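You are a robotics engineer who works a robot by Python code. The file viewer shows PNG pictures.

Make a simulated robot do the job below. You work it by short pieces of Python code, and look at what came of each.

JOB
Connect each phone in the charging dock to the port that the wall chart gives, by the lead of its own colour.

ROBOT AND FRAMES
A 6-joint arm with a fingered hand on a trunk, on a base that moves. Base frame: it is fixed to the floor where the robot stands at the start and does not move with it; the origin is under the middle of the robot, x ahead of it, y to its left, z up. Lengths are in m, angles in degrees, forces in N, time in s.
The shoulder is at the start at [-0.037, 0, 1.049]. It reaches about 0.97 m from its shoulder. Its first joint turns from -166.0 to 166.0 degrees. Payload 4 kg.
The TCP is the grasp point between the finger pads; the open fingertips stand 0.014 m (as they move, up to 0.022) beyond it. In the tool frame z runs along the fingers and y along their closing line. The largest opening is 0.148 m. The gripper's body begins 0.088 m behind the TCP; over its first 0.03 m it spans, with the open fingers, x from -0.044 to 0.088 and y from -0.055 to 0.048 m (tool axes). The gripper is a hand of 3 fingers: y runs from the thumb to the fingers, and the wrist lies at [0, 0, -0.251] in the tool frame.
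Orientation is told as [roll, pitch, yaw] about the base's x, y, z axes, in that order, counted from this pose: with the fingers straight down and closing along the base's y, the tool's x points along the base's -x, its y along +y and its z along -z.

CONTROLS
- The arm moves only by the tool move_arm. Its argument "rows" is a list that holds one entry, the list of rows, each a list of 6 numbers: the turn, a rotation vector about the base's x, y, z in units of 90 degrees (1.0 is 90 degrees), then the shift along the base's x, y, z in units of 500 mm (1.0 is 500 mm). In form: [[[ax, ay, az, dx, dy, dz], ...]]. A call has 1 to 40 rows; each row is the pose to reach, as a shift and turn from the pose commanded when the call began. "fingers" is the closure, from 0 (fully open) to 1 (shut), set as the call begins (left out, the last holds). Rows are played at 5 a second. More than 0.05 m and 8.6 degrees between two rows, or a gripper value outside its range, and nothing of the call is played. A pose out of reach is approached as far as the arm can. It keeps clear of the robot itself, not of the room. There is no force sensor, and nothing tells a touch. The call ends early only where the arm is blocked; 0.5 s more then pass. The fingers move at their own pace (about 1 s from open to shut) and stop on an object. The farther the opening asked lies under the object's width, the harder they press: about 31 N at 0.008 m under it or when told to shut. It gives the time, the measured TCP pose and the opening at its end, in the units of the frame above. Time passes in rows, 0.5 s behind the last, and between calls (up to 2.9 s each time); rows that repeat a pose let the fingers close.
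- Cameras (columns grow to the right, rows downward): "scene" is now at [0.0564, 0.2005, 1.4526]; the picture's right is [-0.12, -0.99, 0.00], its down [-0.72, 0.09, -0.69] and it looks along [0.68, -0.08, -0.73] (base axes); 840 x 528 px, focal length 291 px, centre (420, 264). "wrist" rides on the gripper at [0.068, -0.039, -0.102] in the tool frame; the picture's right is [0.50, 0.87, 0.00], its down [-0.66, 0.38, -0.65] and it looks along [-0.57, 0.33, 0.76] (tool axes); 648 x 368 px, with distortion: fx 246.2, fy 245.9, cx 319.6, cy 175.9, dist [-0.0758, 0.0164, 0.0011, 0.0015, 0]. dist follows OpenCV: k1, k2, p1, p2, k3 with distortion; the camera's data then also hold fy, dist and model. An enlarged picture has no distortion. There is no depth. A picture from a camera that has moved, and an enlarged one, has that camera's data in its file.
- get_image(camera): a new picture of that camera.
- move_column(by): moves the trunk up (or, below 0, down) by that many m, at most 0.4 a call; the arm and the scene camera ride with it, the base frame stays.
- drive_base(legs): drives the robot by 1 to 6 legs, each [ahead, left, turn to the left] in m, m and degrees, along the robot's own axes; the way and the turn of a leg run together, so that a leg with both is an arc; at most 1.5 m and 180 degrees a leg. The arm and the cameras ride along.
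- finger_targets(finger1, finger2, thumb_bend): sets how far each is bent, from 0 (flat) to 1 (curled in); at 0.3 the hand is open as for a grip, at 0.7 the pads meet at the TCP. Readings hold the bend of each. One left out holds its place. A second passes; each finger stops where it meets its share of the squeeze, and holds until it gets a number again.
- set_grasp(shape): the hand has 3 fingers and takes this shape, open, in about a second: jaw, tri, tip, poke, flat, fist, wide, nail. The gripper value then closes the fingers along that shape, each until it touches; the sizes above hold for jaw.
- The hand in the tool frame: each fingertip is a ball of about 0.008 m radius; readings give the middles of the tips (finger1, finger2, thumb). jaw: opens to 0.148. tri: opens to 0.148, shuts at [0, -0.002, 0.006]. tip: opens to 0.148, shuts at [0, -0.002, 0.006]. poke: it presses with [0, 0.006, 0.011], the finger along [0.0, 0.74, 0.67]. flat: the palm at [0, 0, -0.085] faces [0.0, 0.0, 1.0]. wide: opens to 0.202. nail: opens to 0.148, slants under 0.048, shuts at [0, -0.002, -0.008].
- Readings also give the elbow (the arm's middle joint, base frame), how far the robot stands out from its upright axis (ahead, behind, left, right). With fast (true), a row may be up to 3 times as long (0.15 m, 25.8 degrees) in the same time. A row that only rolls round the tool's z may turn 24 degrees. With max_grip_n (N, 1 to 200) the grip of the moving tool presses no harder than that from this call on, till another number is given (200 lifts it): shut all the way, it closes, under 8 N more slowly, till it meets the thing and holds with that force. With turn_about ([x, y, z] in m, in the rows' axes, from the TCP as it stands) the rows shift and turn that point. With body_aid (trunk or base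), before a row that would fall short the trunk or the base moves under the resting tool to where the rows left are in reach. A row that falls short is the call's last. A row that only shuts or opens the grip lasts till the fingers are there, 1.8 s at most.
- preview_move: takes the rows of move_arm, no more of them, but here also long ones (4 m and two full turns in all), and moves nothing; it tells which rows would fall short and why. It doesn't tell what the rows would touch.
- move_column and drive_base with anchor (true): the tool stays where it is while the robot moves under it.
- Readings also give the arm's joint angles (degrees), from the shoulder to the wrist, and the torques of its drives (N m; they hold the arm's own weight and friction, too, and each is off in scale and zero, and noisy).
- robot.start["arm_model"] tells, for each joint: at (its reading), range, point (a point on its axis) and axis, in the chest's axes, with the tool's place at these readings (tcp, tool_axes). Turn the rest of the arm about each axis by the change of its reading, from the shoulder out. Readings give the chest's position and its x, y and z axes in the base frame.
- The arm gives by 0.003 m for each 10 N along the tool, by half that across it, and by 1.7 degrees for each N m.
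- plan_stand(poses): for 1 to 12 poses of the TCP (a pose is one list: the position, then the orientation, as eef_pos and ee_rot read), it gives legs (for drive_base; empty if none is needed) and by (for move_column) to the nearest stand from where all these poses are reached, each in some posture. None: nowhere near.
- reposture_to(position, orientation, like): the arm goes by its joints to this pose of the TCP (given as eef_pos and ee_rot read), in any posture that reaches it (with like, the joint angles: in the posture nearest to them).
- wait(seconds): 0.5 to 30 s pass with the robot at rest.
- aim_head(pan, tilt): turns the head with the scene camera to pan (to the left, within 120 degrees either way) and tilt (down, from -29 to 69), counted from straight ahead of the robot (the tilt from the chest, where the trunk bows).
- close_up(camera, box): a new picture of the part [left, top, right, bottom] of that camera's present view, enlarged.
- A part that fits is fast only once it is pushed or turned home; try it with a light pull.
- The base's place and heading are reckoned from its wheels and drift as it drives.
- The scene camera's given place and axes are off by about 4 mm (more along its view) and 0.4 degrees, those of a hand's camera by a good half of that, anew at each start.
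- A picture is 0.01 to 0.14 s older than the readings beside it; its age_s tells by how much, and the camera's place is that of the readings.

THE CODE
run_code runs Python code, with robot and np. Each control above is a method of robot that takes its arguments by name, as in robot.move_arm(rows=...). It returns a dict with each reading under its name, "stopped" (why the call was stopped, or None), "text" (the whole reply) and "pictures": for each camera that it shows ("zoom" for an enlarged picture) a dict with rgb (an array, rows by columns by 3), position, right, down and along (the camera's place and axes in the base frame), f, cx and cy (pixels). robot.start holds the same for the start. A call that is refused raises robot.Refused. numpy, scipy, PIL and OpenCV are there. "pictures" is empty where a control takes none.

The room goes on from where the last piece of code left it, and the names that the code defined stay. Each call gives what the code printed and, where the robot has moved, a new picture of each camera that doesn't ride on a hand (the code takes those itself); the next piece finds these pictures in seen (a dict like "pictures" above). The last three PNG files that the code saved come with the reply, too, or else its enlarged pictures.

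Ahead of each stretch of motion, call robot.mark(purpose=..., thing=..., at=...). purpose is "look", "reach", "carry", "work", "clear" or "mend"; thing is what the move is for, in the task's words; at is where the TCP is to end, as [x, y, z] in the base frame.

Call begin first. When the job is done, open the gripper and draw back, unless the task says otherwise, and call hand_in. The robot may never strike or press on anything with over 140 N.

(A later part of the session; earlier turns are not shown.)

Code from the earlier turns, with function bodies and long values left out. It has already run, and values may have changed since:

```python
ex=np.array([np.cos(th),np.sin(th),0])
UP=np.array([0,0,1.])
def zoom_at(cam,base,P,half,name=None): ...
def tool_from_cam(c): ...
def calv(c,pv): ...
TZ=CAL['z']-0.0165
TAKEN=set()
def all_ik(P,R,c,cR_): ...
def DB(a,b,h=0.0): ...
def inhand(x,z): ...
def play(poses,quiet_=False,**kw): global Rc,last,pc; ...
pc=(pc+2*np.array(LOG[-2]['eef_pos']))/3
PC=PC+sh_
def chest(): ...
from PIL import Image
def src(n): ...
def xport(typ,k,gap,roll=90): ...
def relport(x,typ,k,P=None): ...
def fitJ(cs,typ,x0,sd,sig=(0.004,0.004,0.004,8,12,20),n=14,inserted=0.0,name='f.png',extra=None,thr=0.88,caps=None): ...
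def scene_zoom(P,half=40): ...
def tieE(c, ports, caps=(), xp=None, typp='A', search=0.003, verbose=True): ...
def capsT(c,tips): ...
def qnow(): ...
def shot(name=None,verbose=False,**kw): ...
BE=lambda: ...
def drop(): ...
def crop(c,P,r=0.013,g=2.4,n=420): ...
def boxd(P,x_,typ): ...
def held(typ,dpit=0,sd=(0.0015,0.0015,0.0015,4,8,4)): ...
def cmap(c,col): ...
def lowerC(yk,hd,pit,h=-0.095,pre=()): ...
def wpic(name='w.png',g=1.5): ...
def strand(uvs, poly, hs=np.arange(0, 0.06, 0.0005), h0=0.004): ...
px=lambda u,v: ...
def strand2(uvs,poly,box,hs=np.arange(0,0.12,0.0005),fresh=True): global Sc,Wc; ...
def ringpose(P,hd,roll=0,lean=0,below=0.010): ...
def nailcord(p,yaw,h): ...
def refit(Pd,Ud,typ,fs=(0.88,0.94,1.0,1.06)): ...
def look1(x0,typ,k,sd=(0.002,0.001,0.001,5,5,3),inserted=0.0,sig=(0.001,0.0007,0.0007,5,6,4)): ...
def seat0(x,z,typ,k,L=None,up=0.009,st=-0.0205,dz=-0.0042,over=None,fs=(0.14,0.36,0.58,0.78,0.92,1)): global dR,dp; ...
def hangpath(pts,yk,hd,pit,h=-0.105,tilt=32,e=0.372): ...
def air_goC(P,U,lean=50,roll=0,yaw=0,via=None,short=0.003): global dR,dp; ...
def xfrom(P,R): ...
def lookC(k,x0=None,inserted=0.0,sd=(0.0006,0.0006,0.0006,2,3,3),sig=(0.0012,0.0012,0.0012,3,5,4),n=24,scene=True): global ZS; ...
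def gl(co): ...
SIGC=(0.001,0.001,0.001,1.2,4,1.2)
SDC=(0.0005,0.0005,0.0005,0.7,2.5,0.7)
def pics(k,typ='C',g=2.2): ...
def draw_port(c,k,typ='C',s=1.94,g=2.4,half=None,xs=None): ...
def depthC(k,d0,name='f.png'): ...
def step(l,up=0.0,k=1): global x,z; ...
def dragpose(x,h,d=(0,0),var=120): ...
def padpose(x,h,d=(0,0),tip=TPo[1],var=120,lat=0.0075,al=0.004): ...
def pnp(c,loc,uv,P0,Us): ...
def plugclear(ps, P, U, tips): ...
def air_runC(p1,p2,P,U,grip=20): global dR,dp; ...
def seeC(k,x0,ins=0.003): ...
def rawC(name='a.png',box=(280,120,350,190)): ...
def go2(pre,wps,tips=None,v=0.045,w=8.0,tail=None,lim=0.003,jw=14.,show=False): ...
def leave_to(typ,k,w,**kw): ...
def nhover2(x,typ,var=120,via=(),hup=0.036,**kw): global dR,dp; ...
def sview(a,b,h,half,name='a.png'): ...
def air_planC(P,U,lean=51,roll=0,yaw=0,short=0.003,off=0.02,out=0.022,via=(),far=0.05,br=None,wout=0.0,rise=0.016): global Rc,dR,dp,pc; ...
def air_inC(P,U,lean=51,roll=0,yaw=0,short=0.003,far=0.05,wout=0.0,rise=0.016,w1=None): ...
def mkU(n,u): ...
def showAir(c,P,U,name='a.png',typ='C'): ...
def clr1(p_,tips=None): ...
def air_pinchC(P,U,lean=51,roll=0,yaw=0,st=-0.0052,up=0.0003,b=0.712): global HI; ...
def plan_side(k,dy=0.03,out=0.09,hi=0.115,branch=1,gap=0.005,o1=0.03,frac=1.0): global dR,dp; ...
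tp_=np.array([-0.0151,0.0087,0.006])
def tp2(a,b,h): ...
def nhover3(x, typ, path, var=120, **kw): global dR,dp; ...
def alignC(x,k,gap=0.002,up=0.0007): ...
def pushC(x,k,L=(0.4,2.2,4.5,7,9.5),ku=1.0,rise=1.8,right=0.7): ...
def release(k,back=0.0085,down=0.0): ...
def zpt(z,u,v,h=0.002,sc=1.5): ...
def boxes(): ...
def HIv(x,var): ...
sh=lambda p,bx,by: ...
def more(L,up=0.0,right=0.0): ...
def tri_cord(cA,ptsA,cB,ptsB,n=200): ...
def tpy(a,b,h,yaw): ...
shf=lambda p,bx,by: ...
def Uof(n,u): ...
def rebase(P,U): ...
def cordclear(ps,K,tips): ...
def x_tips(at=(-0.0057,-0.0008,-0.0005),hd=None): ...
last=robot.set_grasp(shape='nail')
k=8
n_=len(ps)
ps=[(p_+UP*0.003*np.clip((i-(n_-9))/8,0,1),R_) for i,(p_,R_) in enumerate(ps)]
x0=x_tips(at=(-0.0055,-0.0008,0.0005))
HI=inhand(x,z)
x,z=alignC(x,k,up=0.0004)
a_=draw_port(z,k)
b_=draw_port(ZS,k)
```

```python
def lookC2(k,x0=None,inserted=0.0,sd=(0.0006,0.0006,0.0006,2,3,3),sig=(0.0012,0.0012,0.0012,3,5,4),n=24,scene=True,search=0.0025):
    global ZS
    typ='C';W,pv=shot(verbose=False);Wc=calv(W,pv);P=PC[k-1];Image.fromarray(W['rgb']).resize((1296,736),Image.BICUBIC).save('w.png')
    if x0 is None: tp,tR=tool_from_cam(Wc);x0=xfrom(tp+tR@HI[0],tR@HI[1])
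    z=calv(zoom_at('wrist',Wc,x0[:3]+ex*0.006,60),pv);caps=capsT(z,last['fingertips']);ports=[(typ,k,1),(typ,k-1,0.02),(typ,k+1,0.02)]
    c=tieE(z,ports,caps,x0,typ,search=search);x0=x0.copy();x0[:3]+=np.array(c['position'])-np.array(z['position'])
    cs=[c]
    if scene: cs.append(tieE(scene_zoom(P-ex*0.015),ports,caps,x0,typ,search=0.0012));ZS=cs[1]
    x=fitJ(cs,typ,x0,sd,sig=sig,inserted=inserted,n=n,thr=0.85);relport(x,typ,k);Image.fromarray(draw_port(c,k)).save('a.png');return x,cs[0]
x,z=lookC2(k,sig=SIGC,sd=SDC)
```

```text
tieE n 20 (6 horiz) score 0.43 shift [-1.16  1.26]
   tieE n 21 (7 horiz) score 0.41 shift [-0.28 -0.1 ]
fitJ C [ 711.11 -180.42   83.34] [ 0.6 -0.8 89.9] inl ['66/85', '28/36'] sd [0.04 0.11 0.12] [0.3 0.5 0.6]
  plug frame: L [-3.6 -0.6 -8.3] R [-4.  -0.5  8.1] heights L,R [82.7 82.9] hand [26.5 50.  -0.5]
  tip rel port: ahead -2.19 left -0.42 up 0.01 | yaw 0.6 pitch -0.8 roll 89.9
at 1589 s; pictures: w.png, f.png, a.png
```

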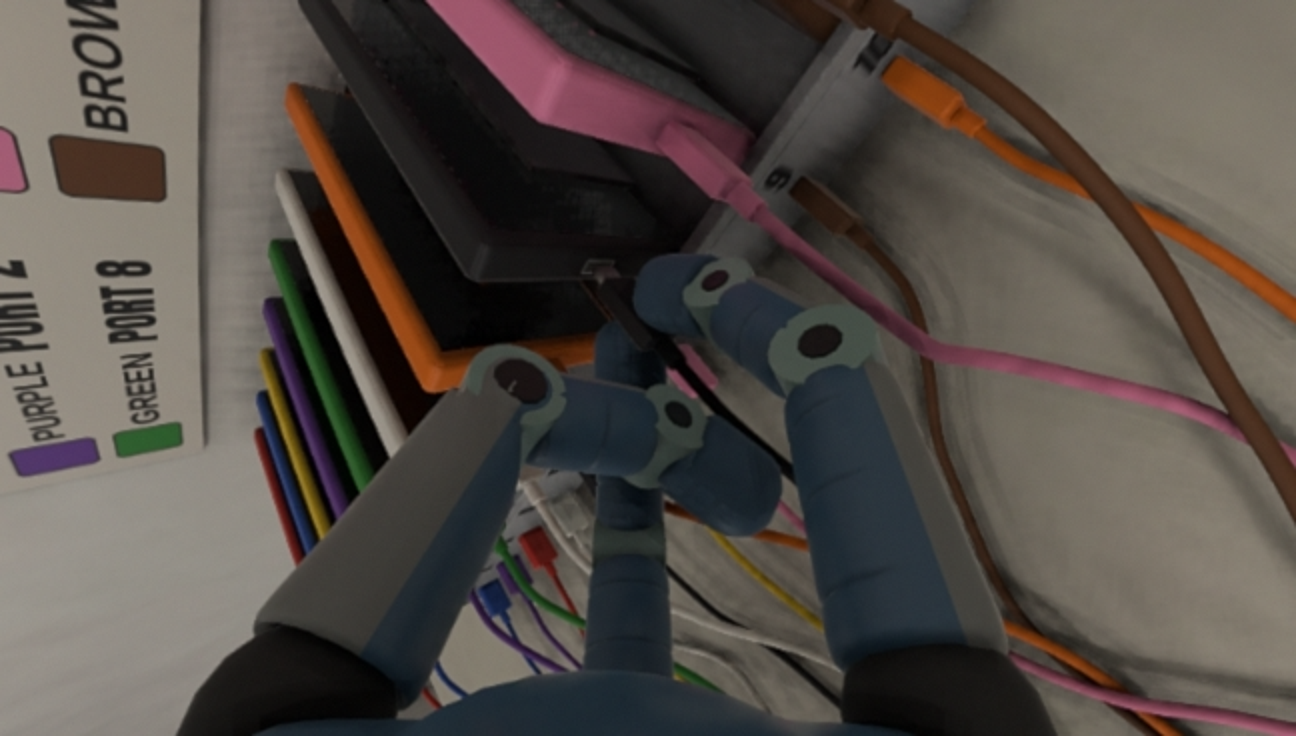

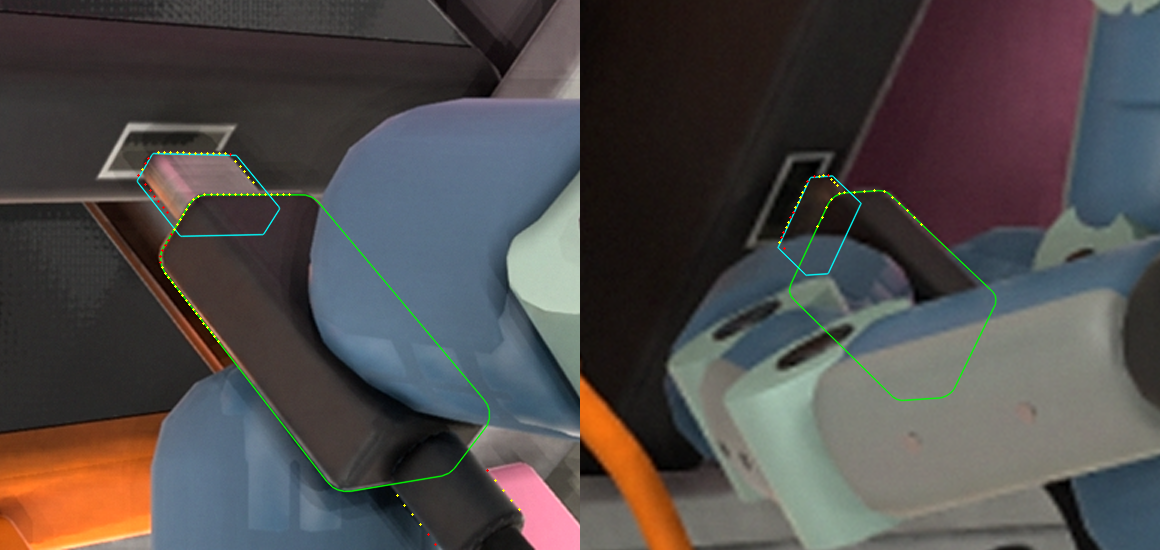

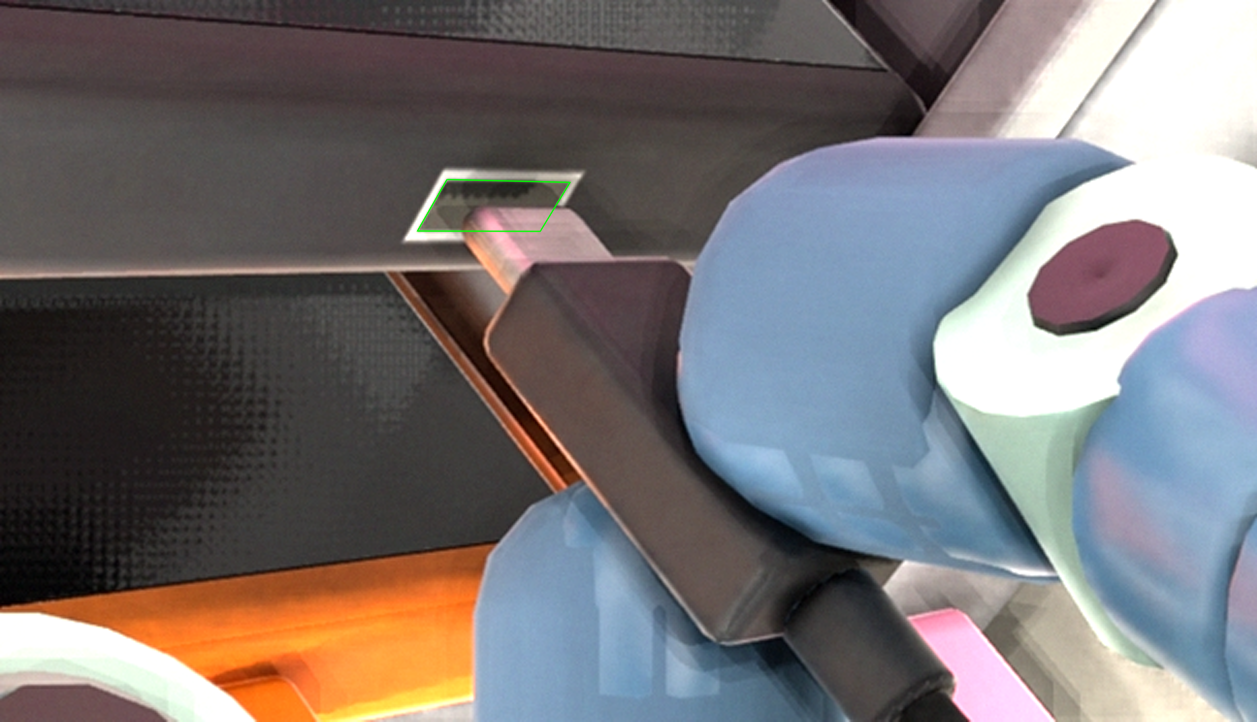

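```python
pushC(x,k,ku=0.8)
try: x,z=seeC(k,xport('C',k,-0.002),ins=0.002)
except TypeError as e: print(e)
```

```text
tip rel port: ahead -2.19 left -0.42 up 0.01 | yaw 0.6 pitch -0.8 roll 89.9
t 1590.4 tips [[10.0, 7.4, 7.5], [-8.0, 8.4, 5.7], [-0.4, 26.2, -41.3]] q [34, 43, 45, -134, -42, -53] tq [1.59, -26.99, -10.16, 1.36, 1.01, 0.12] err [-2.3 -1.1  0.1]
   tieE n 19 (6 horiz) score 0.34 shift [-1.25  1.19]
   tieE n 19 (7 horiz) score 0.27 shift [-0.14  0.16]
fitJ C [ 716.11 -180.29   83.21] [ 0.9 -0.5 89. ] inl ['46/59', '9/15'] sd [0.05 0.12 0.14] [0.7 1.1 0.9]
  plug frame: L [-5.4  1.2 -6.8] R [-4.   0.7 11.2] heights L,R [84.4 84.1] hand [26.7 49.7 -0.5]
  tip rel port: ahead 2.81 left -0.20 up -0.03 | yaw 0.9 pitch -0.5 roll 89.0
at 1590 s; pictures: scene, a.png, w.png, f.png
```

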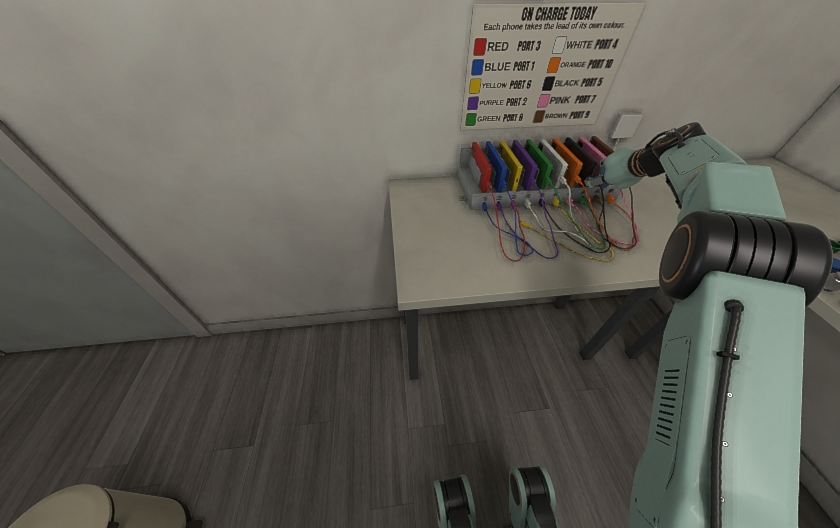

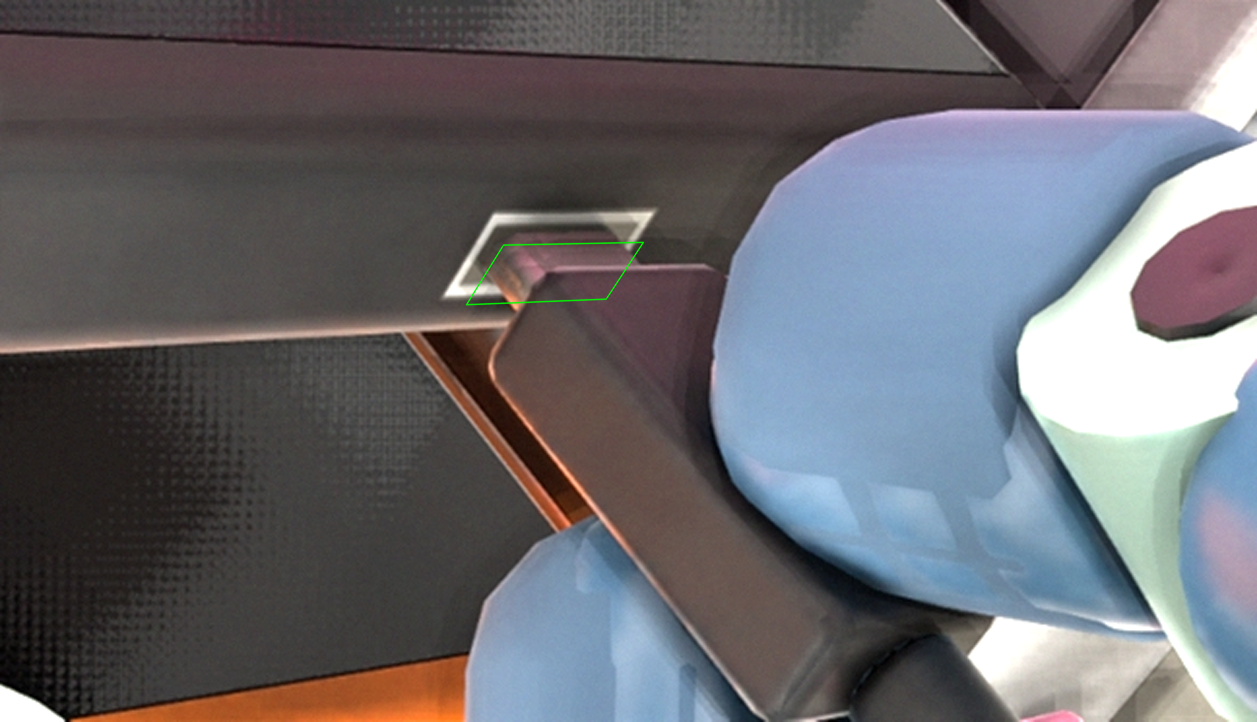

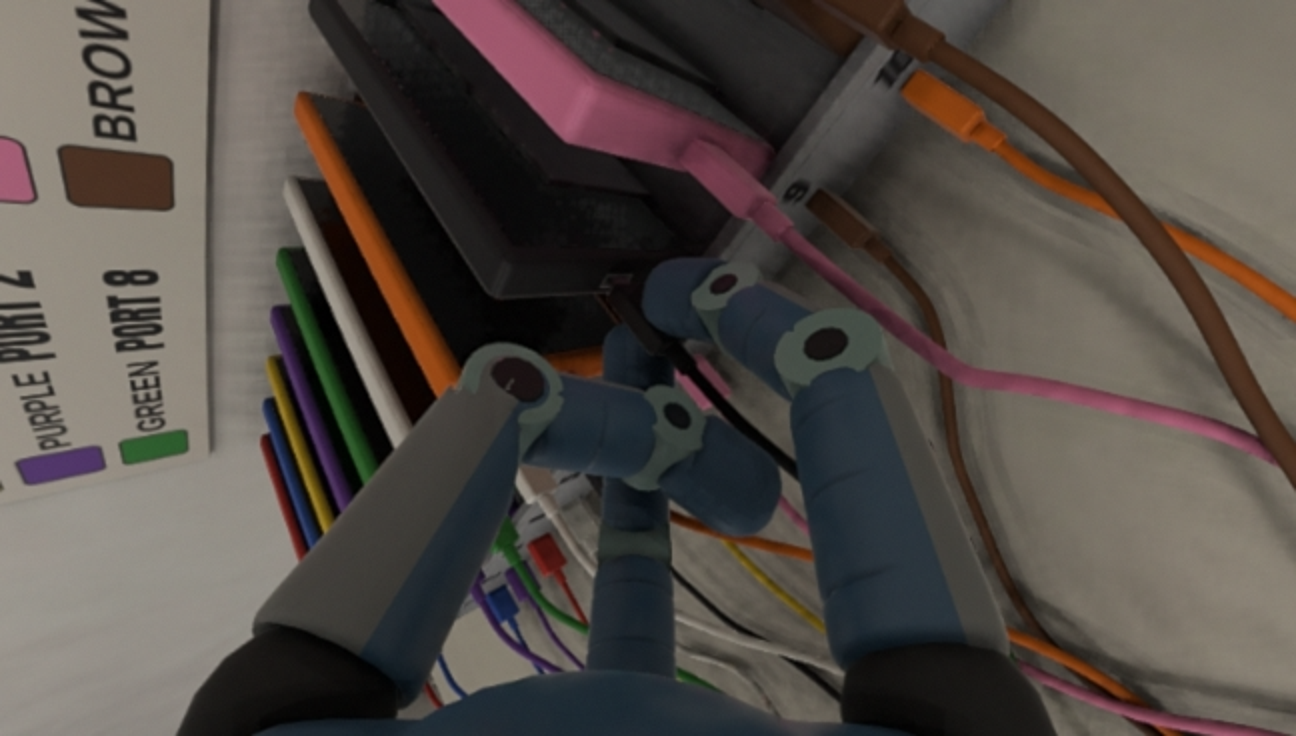

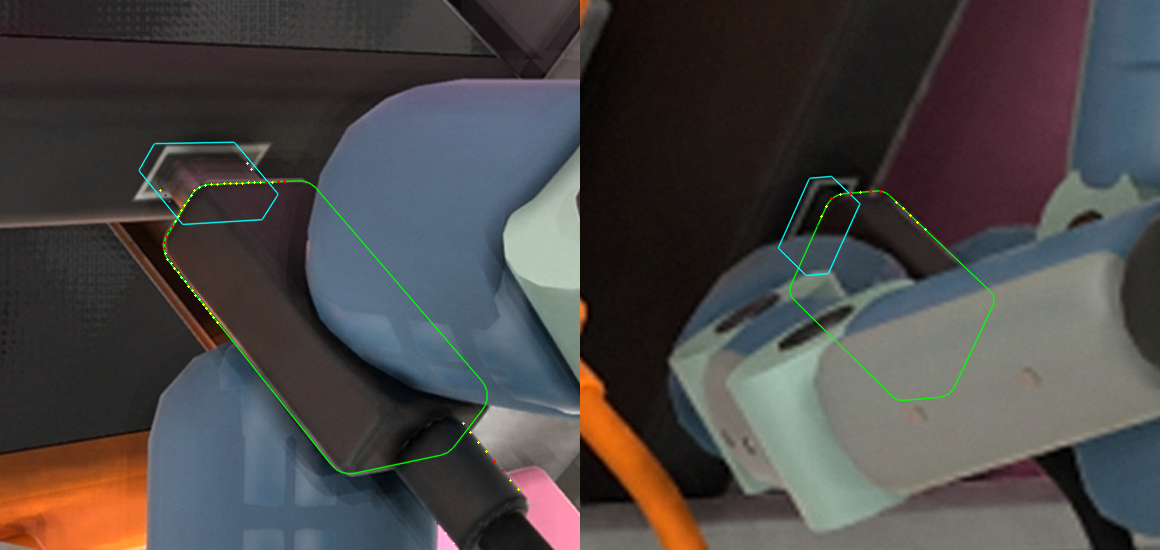

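```python
more(4.5,up=0.4); rawC(box=(275,115,345,185));
```

```text
t 1591.4 tips [[9.0, 9.3, 6.6], [-8.1, 9.4, 7.3], [0.2, 27.9, -40.1]] q [34, 44, 43, -136, -43, -52] tq [1.23, -27.28, -9.83, 1.66, 1.14, 0.05] err [-3.3 -1.3  0.6]
at 1591 s; pictures: scene, a.png
```

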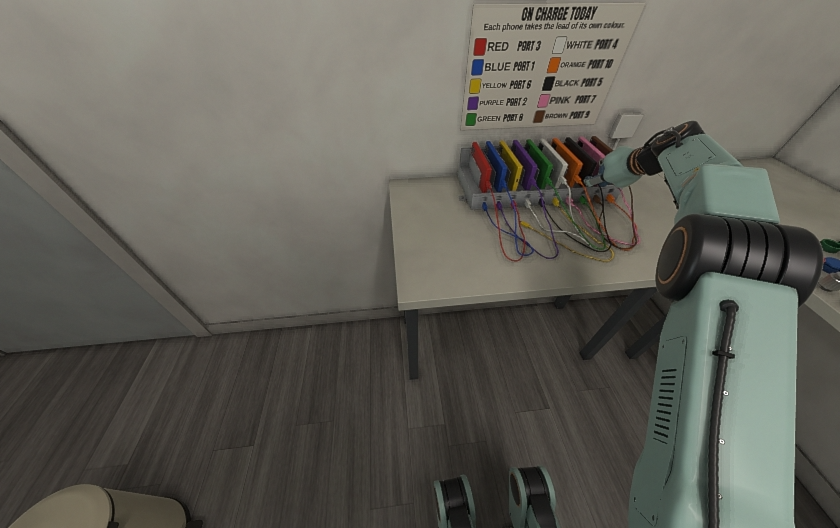

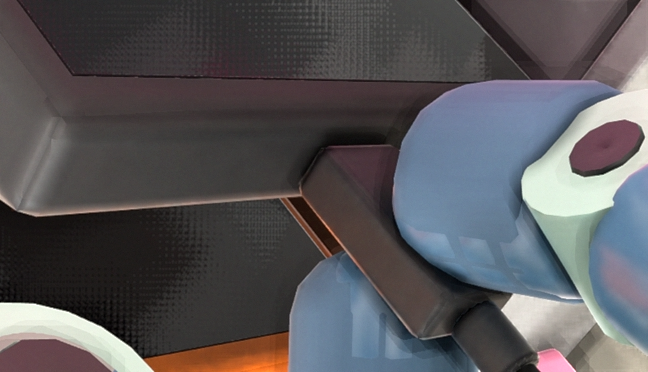

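```python
more(2.2,up=0.3); im1=rawC(box=(290,125,335,170))
```

```text
t 1592.3 tips [[9.2, 9.7, 6.6], [-8.6, 9.8, 7.3], [0.1, 27.2, -41.8]] q [34, 45, 42, -136, -43, -51] tq [0.93, -28.03, -10.77, 1.68, 1.38, 0.17] err [-2.9 -1.1  0.1]
at 1592 s; pictures: scene, a.png
```

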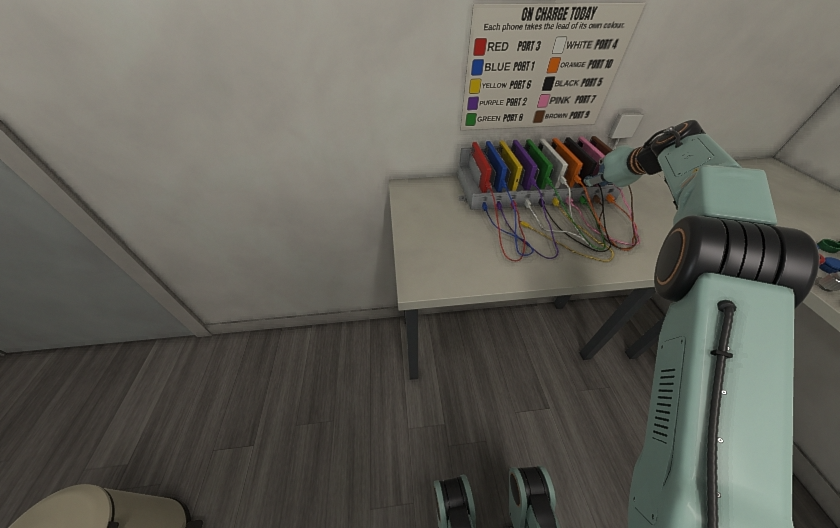

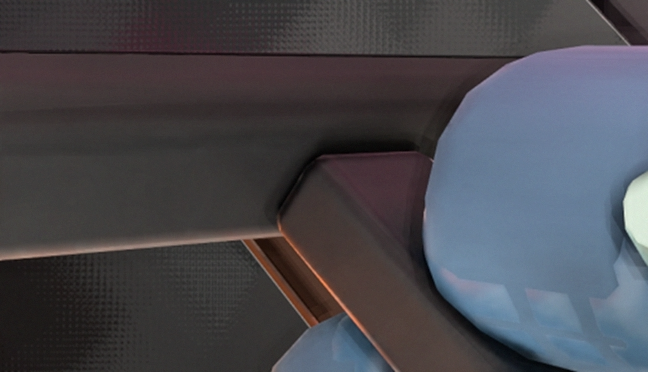

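```python
release(k,back=0.0085,down=0.003);TAKEN.add(('C',8)) if isinstance(TAKEN,set) else TAKEN.append(('C',8))
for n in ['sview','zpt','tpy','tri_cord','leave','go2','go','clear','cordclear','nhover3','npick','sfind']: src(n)
```

```text
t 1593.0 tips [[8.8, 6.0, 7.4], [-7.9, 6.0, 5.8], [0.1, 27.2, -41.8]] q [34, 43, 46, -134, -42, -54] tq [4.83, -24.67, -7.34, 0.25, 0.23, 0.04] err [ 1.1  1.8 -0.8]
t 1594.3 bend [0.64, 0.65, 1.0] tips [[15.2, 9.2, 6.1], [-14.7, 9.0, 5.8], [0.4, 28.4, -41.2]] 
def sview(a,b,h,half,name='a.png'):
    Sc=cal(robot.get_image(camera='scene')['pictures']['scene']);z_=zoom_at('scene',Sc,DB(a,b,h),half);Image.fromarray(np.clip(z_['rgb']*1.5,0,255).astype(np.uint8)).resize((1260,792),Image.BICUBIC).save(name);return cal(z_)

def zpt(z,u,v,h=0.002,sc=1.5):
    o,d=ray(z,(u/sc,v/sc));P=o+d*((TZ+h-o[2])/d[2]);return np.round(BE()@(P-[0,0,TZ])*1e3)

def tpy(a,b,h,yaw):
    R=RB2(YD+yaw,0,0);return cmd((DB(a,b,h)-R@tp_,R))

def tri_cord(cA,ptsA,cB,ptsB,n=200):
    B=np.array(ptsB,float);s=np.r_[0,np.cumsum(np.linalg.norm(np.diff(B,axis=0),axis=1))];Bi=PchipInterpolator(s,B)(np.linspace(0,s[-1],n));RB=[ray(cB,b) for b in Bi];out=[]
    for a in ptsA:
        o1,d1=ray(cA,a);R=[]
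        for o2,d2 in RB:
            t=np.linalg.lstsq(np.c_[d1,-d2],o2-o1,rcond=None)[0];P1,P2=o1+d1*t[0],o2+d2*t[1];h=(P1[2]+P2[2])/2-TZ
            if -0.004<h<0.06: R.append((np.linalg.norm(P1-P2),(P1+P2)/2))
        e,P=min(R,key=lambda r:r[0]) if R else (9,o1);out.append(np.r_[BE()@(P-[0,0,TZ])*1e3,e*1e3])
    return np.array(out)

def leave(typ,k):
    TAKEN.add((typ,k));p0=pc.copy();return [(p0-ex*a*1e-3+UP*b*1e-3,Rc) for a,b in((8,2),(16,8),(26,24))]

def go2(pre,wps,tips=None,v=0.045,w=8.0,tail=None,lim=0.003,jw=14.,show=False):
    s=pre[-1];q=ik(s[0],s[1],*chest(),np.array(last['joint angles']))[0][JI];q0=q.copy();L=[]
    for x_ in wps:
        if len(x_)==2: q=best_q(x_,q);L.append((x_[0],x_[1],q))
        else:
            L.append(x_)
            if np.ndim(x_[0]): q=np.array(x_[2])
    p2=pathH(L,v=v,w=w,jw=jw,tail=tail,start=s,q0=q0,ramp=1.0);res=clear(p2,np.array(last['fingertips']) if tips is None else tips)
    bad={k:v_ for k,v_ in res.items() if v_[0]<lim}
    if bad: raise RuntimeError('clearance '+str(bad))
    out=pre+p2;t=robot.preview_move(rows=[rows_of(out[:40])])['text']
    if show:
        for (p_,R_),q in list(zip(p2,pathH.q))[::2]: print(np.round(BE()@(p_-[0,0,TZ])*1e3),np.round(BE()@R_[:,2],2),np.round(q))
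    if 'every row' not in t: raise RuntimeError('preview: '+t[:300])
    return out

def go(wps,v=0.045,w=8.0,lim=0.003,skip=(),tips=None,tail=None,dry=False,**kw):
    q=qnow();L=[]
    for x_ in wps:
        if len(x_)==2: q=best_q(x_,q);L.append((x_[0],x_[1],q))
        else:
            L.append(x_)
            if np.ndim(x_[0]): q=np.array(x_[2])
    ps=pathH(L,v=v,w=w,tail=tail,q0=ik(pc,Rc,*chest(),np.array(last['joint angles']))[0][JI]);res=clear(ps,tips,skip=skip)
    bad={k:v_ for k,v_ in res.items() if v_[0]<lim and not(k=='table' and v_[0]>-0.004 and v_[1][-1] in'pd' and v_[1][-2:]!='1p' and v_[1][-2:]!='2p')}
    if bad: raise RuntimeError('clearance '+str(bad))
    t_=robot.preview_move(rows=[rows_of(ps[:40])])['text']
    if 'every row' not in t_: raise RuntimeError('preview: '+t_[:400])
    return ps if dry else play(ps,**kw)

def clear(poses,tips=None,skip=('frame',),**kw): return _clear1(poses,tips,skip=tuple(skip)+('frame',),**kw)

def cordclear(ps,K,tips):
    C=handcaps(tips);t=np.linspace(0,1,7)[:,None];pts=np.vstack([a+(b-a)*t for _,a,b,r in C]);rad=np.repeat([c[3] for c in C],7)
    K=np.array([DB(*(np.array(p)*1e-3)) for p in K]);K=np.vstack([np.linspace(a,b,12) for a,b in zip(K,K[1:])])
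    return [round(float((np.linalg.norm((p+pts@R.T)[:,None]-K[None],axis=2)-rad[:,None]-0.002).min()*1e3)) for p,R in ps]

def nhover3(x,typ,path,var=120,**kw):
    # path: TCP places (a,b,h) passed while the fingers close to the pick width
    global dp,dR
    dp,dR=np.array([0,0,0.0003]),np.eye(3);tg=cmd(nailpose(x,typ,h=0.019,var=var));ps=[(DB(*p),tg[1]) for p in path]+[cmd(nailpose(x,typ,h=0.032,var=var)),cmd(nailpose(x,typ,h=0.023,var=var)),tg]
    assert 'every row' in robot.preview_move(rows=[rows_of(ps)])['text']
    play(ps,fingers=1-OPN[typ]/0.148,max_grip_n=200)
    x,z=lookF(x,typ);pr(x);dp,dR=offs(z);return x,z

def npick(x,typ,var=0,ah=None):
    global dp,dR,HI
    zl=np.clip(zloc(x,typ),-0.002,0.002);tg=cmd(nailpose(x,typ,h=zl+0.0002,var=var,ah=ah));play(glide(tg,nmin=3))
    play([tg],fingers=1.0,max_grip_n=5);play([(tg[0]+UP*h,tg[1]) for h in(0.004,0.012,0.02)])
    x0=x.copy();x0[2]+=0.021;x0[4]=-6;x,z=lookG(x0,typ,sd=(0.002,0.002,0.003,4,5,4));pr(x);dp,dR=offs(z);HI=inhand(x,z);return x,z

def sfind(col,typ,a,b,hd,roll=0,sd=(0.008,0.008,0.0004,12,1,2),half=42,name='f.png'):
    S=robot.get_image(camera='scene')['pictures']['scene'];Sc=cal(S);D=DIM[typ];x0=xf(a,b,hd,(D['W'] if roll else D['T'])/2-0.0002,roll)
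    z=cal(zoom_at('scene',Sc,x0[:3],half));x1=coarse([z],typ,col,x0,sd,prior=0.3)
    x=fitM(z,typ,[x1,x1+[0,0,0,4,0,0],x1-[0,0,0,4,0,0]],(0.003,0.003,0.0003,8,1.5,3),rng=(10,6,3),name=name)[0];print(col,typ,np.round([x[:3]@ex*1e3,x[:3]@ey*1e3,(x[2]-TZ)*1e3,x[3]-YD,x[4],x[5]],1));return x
at 1594 s; pictures: scene, b.png
```

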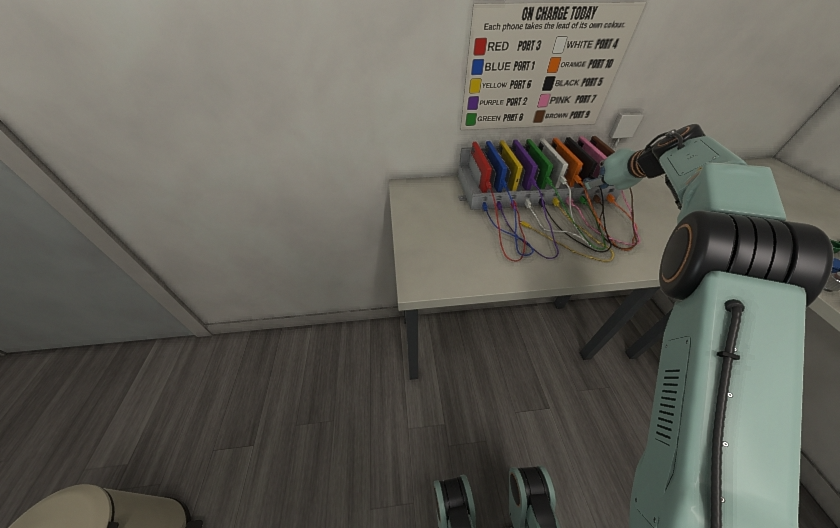

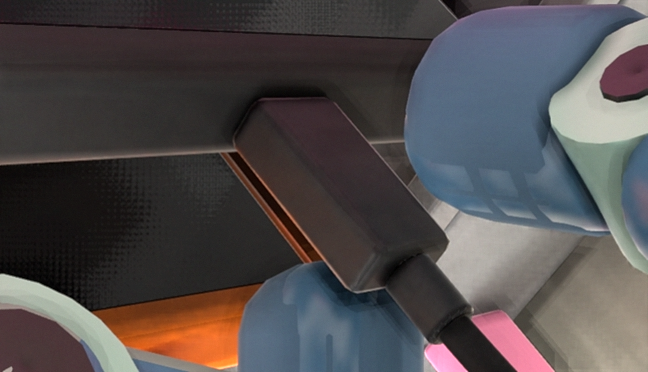

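```python
CUR='yellow';k=3
z1=sview(0.585,-0.05,0.0,55,'a.png')
z2=sview(0.62,0.01,0.0,28,'b.png')
z3=sview(0.55,-0.09,0.0,28,'c.png')
```

```text
at 1594 s; pictures: a.png, b.png, c.png
```

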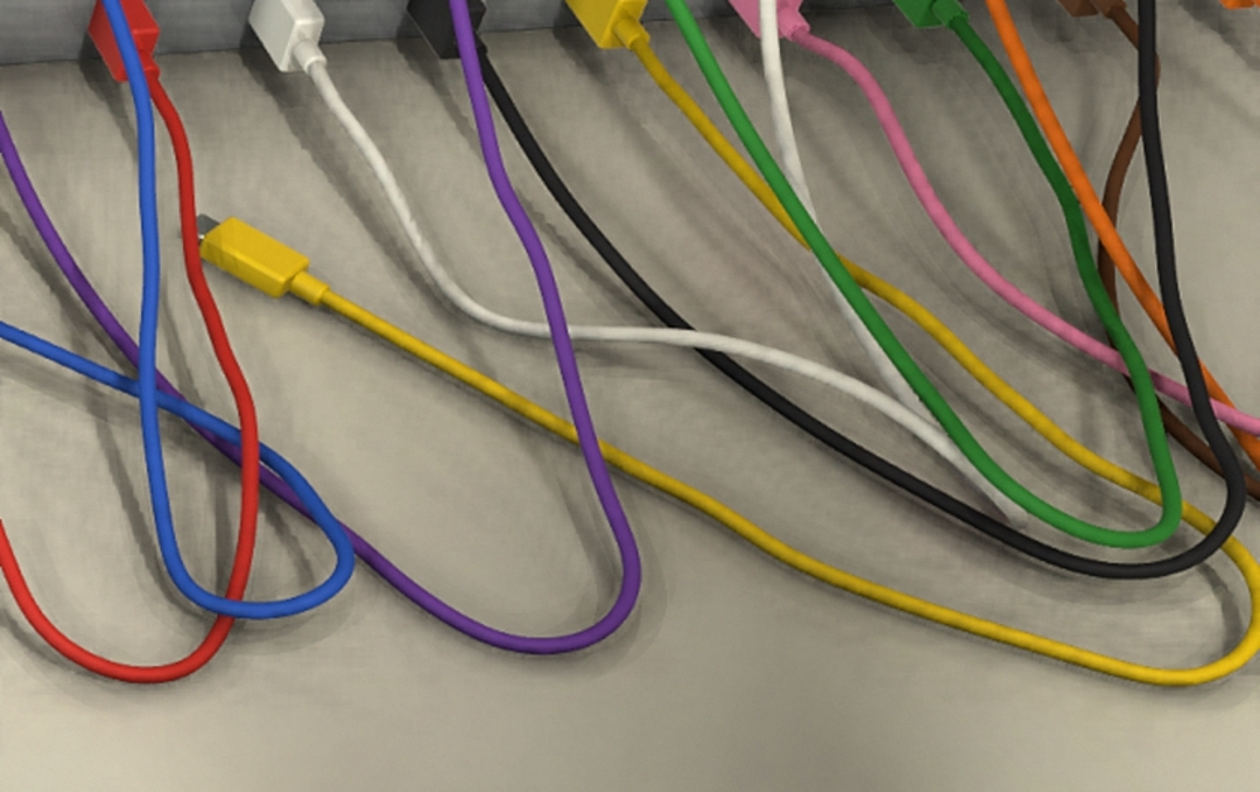

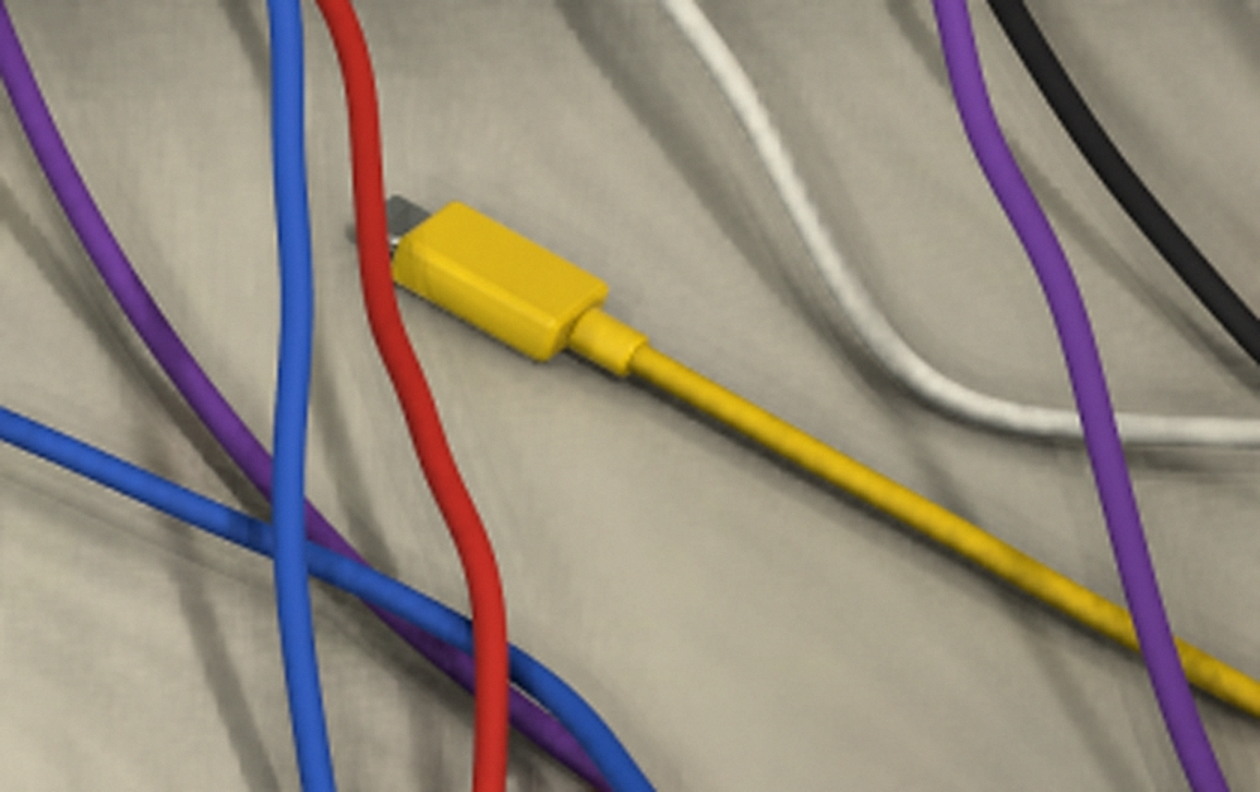

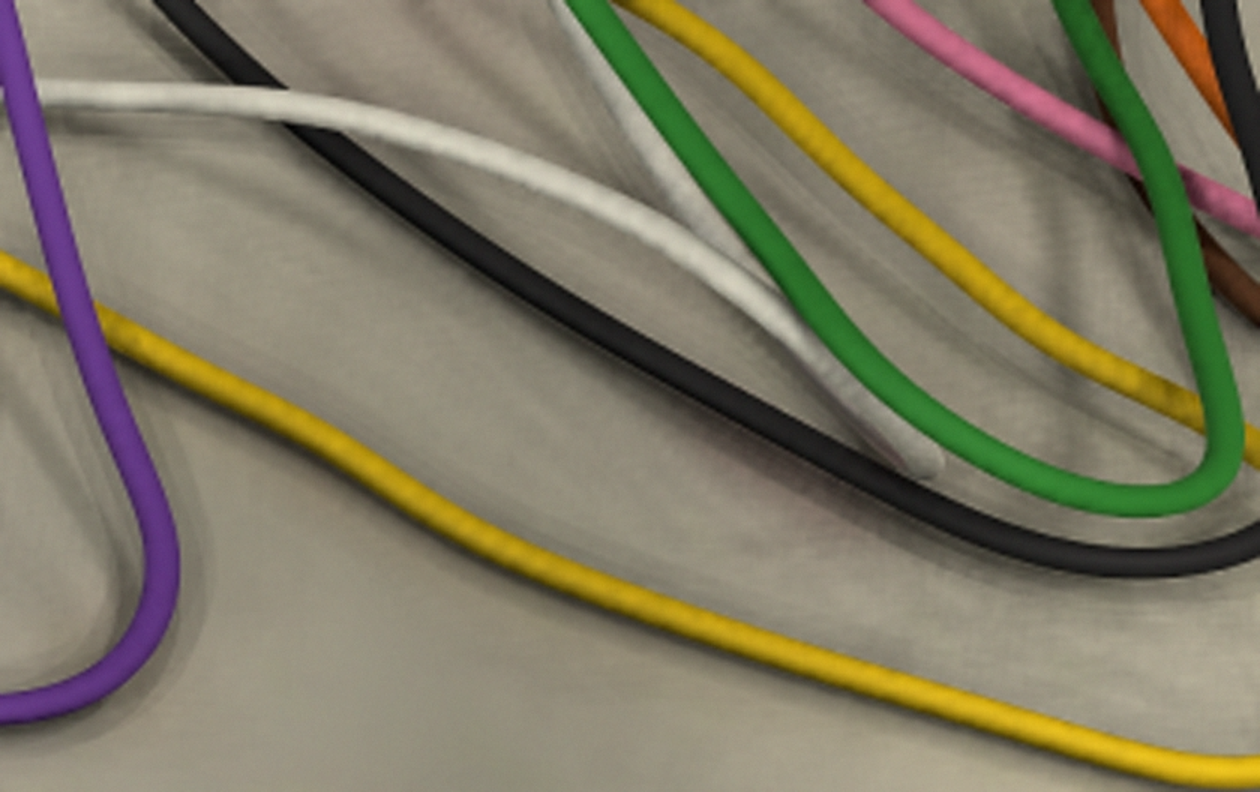

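```python
Y=[(255,255),(325,295),(420,350),(520,405),(620,460),(700,502),(760,538),(830,573),(920,607),(1020,640),(1100,664),(1180,678),(1235,660),(1258,610),(1240,560),(1195,517),(1110,475),(1020,405),(930,320),(850,265),(760,185),(690,110),(640,45)]
YK=np.array([zpt(z1,*p) for p in Y]);s_=np.r_[0,np.cumsum(np.linalg.norm(np.diff(YK[:,:2],axis=0),axis=1))]
print('yellow',[(int(a),int(b),int(s)) for (a,b,_),s in zip(YK,s_)])
for n,P in dict(black=[(485,65),(560,190),(640,285),(710,355),(800,420),(900,478),(1000,530),(1100,568),(1180,565),(1232,510)],white=[(320,75),(390,190),(450,290),(520,327),(620,332),(720,343),(820,372),(900,412),(960,462),(1020,520)],purple=[(0,125),(70,280),(160,385),(260,480),(360,555),(450,620),(540,648),(600,630),(632,580),(620,510),(595,450)],blue=[(0,330),(140,388),(260,445),(340,530),(330,590),(260,612),(190,590)],red=[(160,90),(190,240),(245,410),(245,560),(210,650),(150,676),(70,645)],green=[(940,430),(1020,500),(1120,540),(1170,500)]).items():
    print(n,[tuple(zpt(z1,*p)[:2].astype(int).tolist()) for p in P])
print('base',np.round(BE()@np.r_[last.get('base_pos',[0,0,0])[:2],0],3) if 'base_pos' in last else [k_ for k_ in last.keys()])
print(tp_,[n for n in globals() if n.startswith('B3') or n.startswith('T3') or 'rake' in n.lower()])
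print('TCP',np.round(BE()@(pc-[0,0,TZ])*1e3),'q',np.round(qnow()))
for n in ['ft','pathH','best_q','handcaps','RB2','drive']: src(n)
```

```text
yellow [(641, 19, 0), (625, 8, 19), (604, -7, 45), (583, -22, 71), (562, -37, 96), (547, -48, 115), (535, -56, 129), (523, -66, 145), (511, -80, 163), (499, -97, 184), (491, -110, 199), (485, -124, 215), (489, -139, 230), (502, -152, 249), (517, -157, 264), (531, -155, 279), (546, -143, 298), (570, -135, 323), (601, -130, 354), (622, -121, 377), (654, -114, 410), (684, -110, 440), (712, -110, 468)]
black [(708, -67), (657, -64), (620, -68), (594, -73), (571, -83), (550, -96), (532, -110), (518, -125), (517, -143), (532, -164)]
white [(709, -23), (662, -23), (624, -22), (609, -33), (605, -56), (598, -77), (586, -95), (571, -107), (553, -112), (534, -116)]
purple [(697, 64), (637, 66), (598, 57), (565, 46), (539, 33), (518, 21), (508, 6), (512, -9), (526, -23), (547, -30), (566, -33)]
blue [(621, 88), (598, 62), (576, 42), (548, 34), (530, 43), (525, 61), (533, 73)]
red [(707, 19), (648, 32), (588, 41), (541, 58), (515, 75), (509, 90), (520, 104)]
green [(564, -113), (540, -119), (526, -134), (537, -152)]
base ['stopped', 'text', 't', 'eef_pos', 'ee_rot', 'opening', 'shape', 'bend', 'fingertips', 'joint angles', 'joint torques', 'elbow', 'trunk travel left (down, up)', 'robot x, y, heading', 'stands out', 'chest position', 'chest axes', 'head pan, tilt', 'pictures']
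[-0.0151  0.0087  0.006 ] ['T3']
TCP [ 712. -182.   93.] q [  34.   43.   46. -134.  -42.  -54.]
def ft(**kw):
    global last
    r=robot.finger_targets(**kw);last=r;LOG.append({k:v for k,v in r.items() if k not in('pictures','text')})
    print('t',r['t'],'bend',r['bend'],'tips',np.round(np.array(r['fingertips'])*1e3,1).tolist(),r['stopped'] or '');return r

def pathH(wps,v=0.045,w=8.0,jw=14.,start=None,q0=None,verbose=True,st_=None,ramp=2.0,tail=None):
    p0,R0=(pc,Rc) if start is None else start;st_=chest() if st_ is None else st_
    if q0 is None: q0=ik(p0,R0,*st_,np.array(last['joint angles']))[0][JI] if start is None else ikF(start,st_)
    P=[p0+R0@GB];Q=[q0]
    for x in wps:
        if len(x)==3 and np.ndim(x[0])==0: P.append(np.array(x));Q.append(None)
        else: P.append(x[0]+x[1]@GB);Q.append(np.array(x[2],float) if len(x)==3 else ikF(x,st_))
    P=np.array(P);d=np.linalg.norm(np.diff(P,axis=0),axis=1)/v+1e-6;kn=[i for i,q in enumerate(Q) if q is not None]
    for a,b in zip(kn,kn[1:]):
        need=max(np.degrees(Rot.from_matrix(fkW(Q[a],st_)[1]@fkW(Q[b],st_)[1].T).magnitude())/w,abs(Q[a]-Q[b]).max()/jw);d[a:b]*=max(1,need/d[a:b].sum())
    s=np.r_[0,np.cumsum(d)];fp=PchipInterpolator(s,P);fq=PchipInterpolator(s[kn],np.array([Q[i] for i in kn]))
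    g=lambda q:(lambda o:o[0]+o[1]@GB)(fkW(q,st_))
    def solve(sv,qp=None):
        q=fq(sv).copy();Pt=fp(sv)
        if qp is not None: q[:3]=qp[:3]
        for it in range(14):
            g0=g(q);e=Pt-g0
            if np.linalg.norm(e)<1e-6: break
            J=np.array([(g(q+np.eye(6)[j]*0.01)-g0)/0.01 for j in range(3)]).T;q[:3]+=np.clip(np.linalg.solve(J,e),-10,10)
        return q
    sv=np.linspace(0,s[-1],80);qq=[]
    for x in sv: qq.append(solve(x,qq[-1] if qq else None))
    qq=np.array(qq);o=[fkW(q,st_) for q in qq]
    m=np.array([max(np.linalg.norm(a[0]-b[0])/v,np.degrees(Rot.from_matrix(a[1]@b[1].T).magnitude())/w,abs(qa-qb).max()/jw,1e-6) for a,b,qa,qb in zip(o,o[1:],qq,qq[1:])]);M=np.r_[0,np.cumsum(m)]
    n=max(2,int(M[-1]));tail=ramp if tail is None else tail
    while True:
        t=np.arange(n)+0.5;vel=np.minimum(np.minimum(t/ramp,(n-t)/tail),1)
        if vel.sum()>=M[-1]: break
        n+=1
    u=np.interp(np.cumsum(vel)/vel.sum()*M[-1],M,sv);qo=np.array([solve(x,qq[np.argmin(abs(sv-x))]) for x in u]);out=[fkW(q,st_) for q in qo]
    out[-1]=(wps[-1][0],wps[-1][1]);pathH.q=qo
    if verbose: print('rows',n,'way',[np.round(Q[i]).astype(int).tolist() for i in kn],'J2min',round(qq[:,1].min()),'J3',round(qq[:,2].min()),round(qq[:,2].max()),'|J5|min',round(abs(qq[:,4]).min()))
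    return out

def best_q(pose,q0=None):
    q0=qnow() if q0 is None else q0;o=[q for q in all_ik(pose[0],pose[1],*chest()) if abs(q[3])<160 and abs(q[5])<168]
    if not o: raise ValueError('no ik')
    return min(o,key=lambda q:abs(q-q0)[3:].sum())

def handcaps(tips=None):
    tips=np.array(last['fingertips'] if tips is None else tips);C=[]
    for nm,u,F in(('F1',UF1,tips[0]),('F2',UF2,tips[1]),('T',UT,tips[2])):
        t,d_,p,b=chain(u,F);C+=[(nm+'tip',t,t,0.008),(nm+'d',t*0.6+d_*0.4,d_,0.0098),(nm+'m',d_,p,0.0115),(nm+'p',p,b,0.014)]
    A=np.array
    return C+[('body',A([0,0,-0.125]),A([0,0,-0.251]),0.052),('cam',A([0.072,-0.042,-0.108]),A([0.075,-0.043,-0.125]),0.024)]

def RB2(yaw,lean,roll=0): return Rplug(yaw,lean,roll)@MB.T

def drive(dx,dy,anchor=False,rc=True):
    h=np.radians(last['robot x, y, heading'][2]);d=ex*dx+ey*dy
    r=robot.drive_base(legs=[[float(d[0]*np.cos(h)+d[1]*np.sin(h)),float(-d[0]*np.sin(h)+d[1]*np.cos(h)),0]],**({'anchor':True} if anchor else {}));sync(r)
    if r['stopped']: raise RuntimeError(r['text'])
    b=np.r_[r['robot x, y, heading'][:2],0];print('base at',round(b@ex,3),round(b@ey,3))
at 1594 s; pictures: none, as the robot has not moved
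```

```python
def strand(px,prof):
    out=[]
    for u,v in px:
        h=0.03
        for _ in range(20):
            P=zpt(z1,u,v,h);h=0.5*h+0.5*np.interp(P[0],*prof)*1e-3
        out.append(tuple(P.tolist()))
    return out
prof=([520,535,565,610,660,700],[2,5,20,45,70,83])
KP=strand([(455,0),(478,100),(503,190),(540,255),(563,350),(595,450),(620,510),(632,580),(600,630),(540,648)],prof)
KG=strand([(675,0),(730,110),(800,225),(870,330),(940,430),(1020,500),(1120,540)],prof)
KW=strand([(770,0),(778,120),(805,220),(870,340),(940,440),(1020,520)],prof)
KW2=[tuple(zpt(z1,u,v,h).tolist()) for u,v,h in[(390,190,0.008),(450,290,0.003),(520,327,0.004),(620,332,0.008),(720,343,0.012),(820,372,0.012),(900,412,0.01),(960,462,0.006)]]
KB=[tuple(zpt(z1,*p).tolist()) for p in[(640,285),(710,355),(800,420),(900,478),(1000,530),(1100,568),(1180,565)]]
print(KP,KG,KW,KW2,sep='\n')
tips3=np.array(last['fingertips'])
for yaw in(75,90,105,120,135):
    p=tpy(0.556,-0.063,0.0106,yaw);print(yaw,[np.round(q).astype(int).tolist() for q in all_ik(p[0],p[1],*chest())],[cordclear([p],K,tips3)[0] for K in(KP,KG,KW,KW2,KB,[tuple(y) for y in YK[:12]])])
def tractrix(path,L=122,c0=(641,19)):
    c=np.array(c0,float);P=np.vstack([np.linspace(a,b,40) for a,b in zip(path,path[1:])]);o=[]
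    for i,p in enumerate(P):
        d=np.linalg.norm(p-c)
        if d>L: c=p+(c-p)*L/d
        if i%40==39: o.append((np.round(p).tolist(),np.round(c).tolist(),round(np.degrees(np.arctan2(*(c-p)[::-1]))),round(np.hypot(*(p-[713,-94])))))
    return o
for r in tractrix([(535,-58),(480,-62),(440,-80),(422,-115),(420,-180)],L=131): print(r)
```

```text
[(651.0, -14.0, 65.0), (628.0, -14.0, 54.0), (608.0, -15.0, 44.0), (594.0, -20.0, 36.0), (575.0, -21.0, 25.0), (554.0, -22.0, 14.0), (541.0, -25.0, 8.0), (525.0, -22.0, 3.0), (512.0, -9.0, 2.0), (508.0, 6.0, 2.0)]
[(647.0, -66.0, 64.0), (622.0, -72.0, 51.0), (596.0, -81.0, 38.0), (574.0, -92.0, 25.0), (552.0, -102.0, 14.0), (537.0, -115.0, 6.0), (525.0, -133.0, 3.0)]
[(646.0, -88.0, 63.0), (619.0, -83.0, 49.0), (598.0, -83.0, 38.0), (572.0, -91.0, 24.0), (550.0, -101.0, 13.0), (532.0, -113.0, 4.0)]
[(654.0, -18.0, 8.0), (622.0, -22.0, 3.0), (607.0, -32.0, 4.0), (598.0, -51.0, 8.0), (587.0, -68.0, 12.0), (575.0, -86.0, 12.0), (563.0, -99.0, 10.0), (550.0, -108.0, 6.0)]
75 [[22, 40, 46, 5, 80, 82]] [14, -8, -11, -9, 1, 10]
90 [[22, 40, 48, 5, 80, 68]] [16, -11, -5, -7, 5, 10]
105 [[22, 39, 50, 5, 79, 53]] [20, -2, 7, -3, 11, 10]
120 [[22, 38, 52, 5, 78, 38]] [16, 11, 11, 1, 15, 10]
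135 [[22, 36, 54, 5, 77, 23]] [4, 10, 8, 9, 14, 6]
([480.0, -62.0], [598.0, -6.0], 25, 235)
([440.0, -80.0], [559.0, -24.0], 25, 273)
([422.0, -115.0], [530.0, -41.0], 34, 292)
([420.0, -180.0], [497.0, -74.0], 54, 305)
at 1594 s; pictures: none, as the robot has not moved
```

```python
KK=[tuple(zpt(z1,u,v,h).tolist()) for u,v,h in[(1145,0,0.065),(1155,200,0.045),(1185,350,0.028),(1220,450,0.012),(1232,510,0.005)]]
KO=[tuple(zpt(z1,u,v,h).tolist()) for u,v,h in[(995,0,0.065),(1070,180,0.045),(1160,320,0.028),(1255,450,0.012)]]
print(KK,KO)
hov=tpy(0.553,-0.063,0.055,126)
for via in([DB(0.60,-0.17,0.20)],[DB(0.62,-0.17,0.19),DB(0.56,-0.10,0.17)]):
    try:
        ps=leave_to('C',8,via+[tpy(0.553,-0.065,0.10,126),hov],lim=0.0015,show=False)
        print(len(ps),[min(cordclear(ps[3:],K,tips3)) for K in(KP,KG,KW,KK,KO)])
        print([np.round(BE()@(p-[0,0,TZ])*1e3).astype(int).tolist() for p,R in ps[::2]])
    except Exception as e: print(e)
```

```text
[(634.0, -171.0, 65.0), (588.0, -157.0, 45.0), (557.0, -154.0, 28.0), (541.0, -161.0, 12.0), (529.0, -161.0, 5.0)] [(638.0, -137.0, 65.0), (597.0, -142.0, 45.0), (567.0, -154.0, 28.0), (540.0, -169.0, 12.0)]
rows 32 way [[36, 37, 54, -131, -41, -58], [23, 37, 38, 5, 92, 32], [22, 36, 48, 5, 84, 32]] J2min 21 J3 33 83 |J5|min 1
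clearance {'C9': (10.7, 'F1d', 0), 'C9r': (3.4, 'F1m', 0), 'C8': (1.8, 'F2tip', 0), 'C8r': (2.4, 'F2tip', 0), 'C7r': (5.3, 'F2m', 0)}
35 [26, 32, 36, 49, 45]
[[704, -182, 95], [686, -182, 117], [680, -185, 126], [671, -187, 137], [662, -188, 147], [652, -189, 158], [643, -188, 168], [633, -187, 176], [624, -184, 184], [616, -181, 191], [608, -177, 196], [600, -172, 200], [592, -166, 201], [584, -157, 200], [575, -138, 194], [567, -105, 178], [560, -55, 128], [560, -47, 62]]
rows 32 way [[36, 37, 54, -131, -41, -58], [23, 37, 38, 5, 92, 32], [22, 36, 48, 5, 84, 32]] J2min 22 J3 37 81 |J5|min 1
clearance {'C9': (10.5, 'F1d', 0), 'C9r': (3.2, 'F1m', 0), 'C8': (1.7, 'F2tip', 0), 'C8r': (2.4, 'F2tip', 0), 'C7r': (5.2, 'F2m', 0)}
35 [26, 32, 36, 49, 45]
[[704, -182, 95], [686, -182, 117], [681, -185, 125], [675, -187, 136], [667, -188, 147], [659, -189, 157], [651, -188, 167], [643, -185, 176], [635, -182, 183], [626, -178, 188], [618, -173, 191], [609, -166, 192], [597, -156, 190], [582, -140, 187], [565, -117, 182], [554, -92, 173], [559, -54, 128], [560, -47, 62]]
at 1594 s; pictures: scene
```

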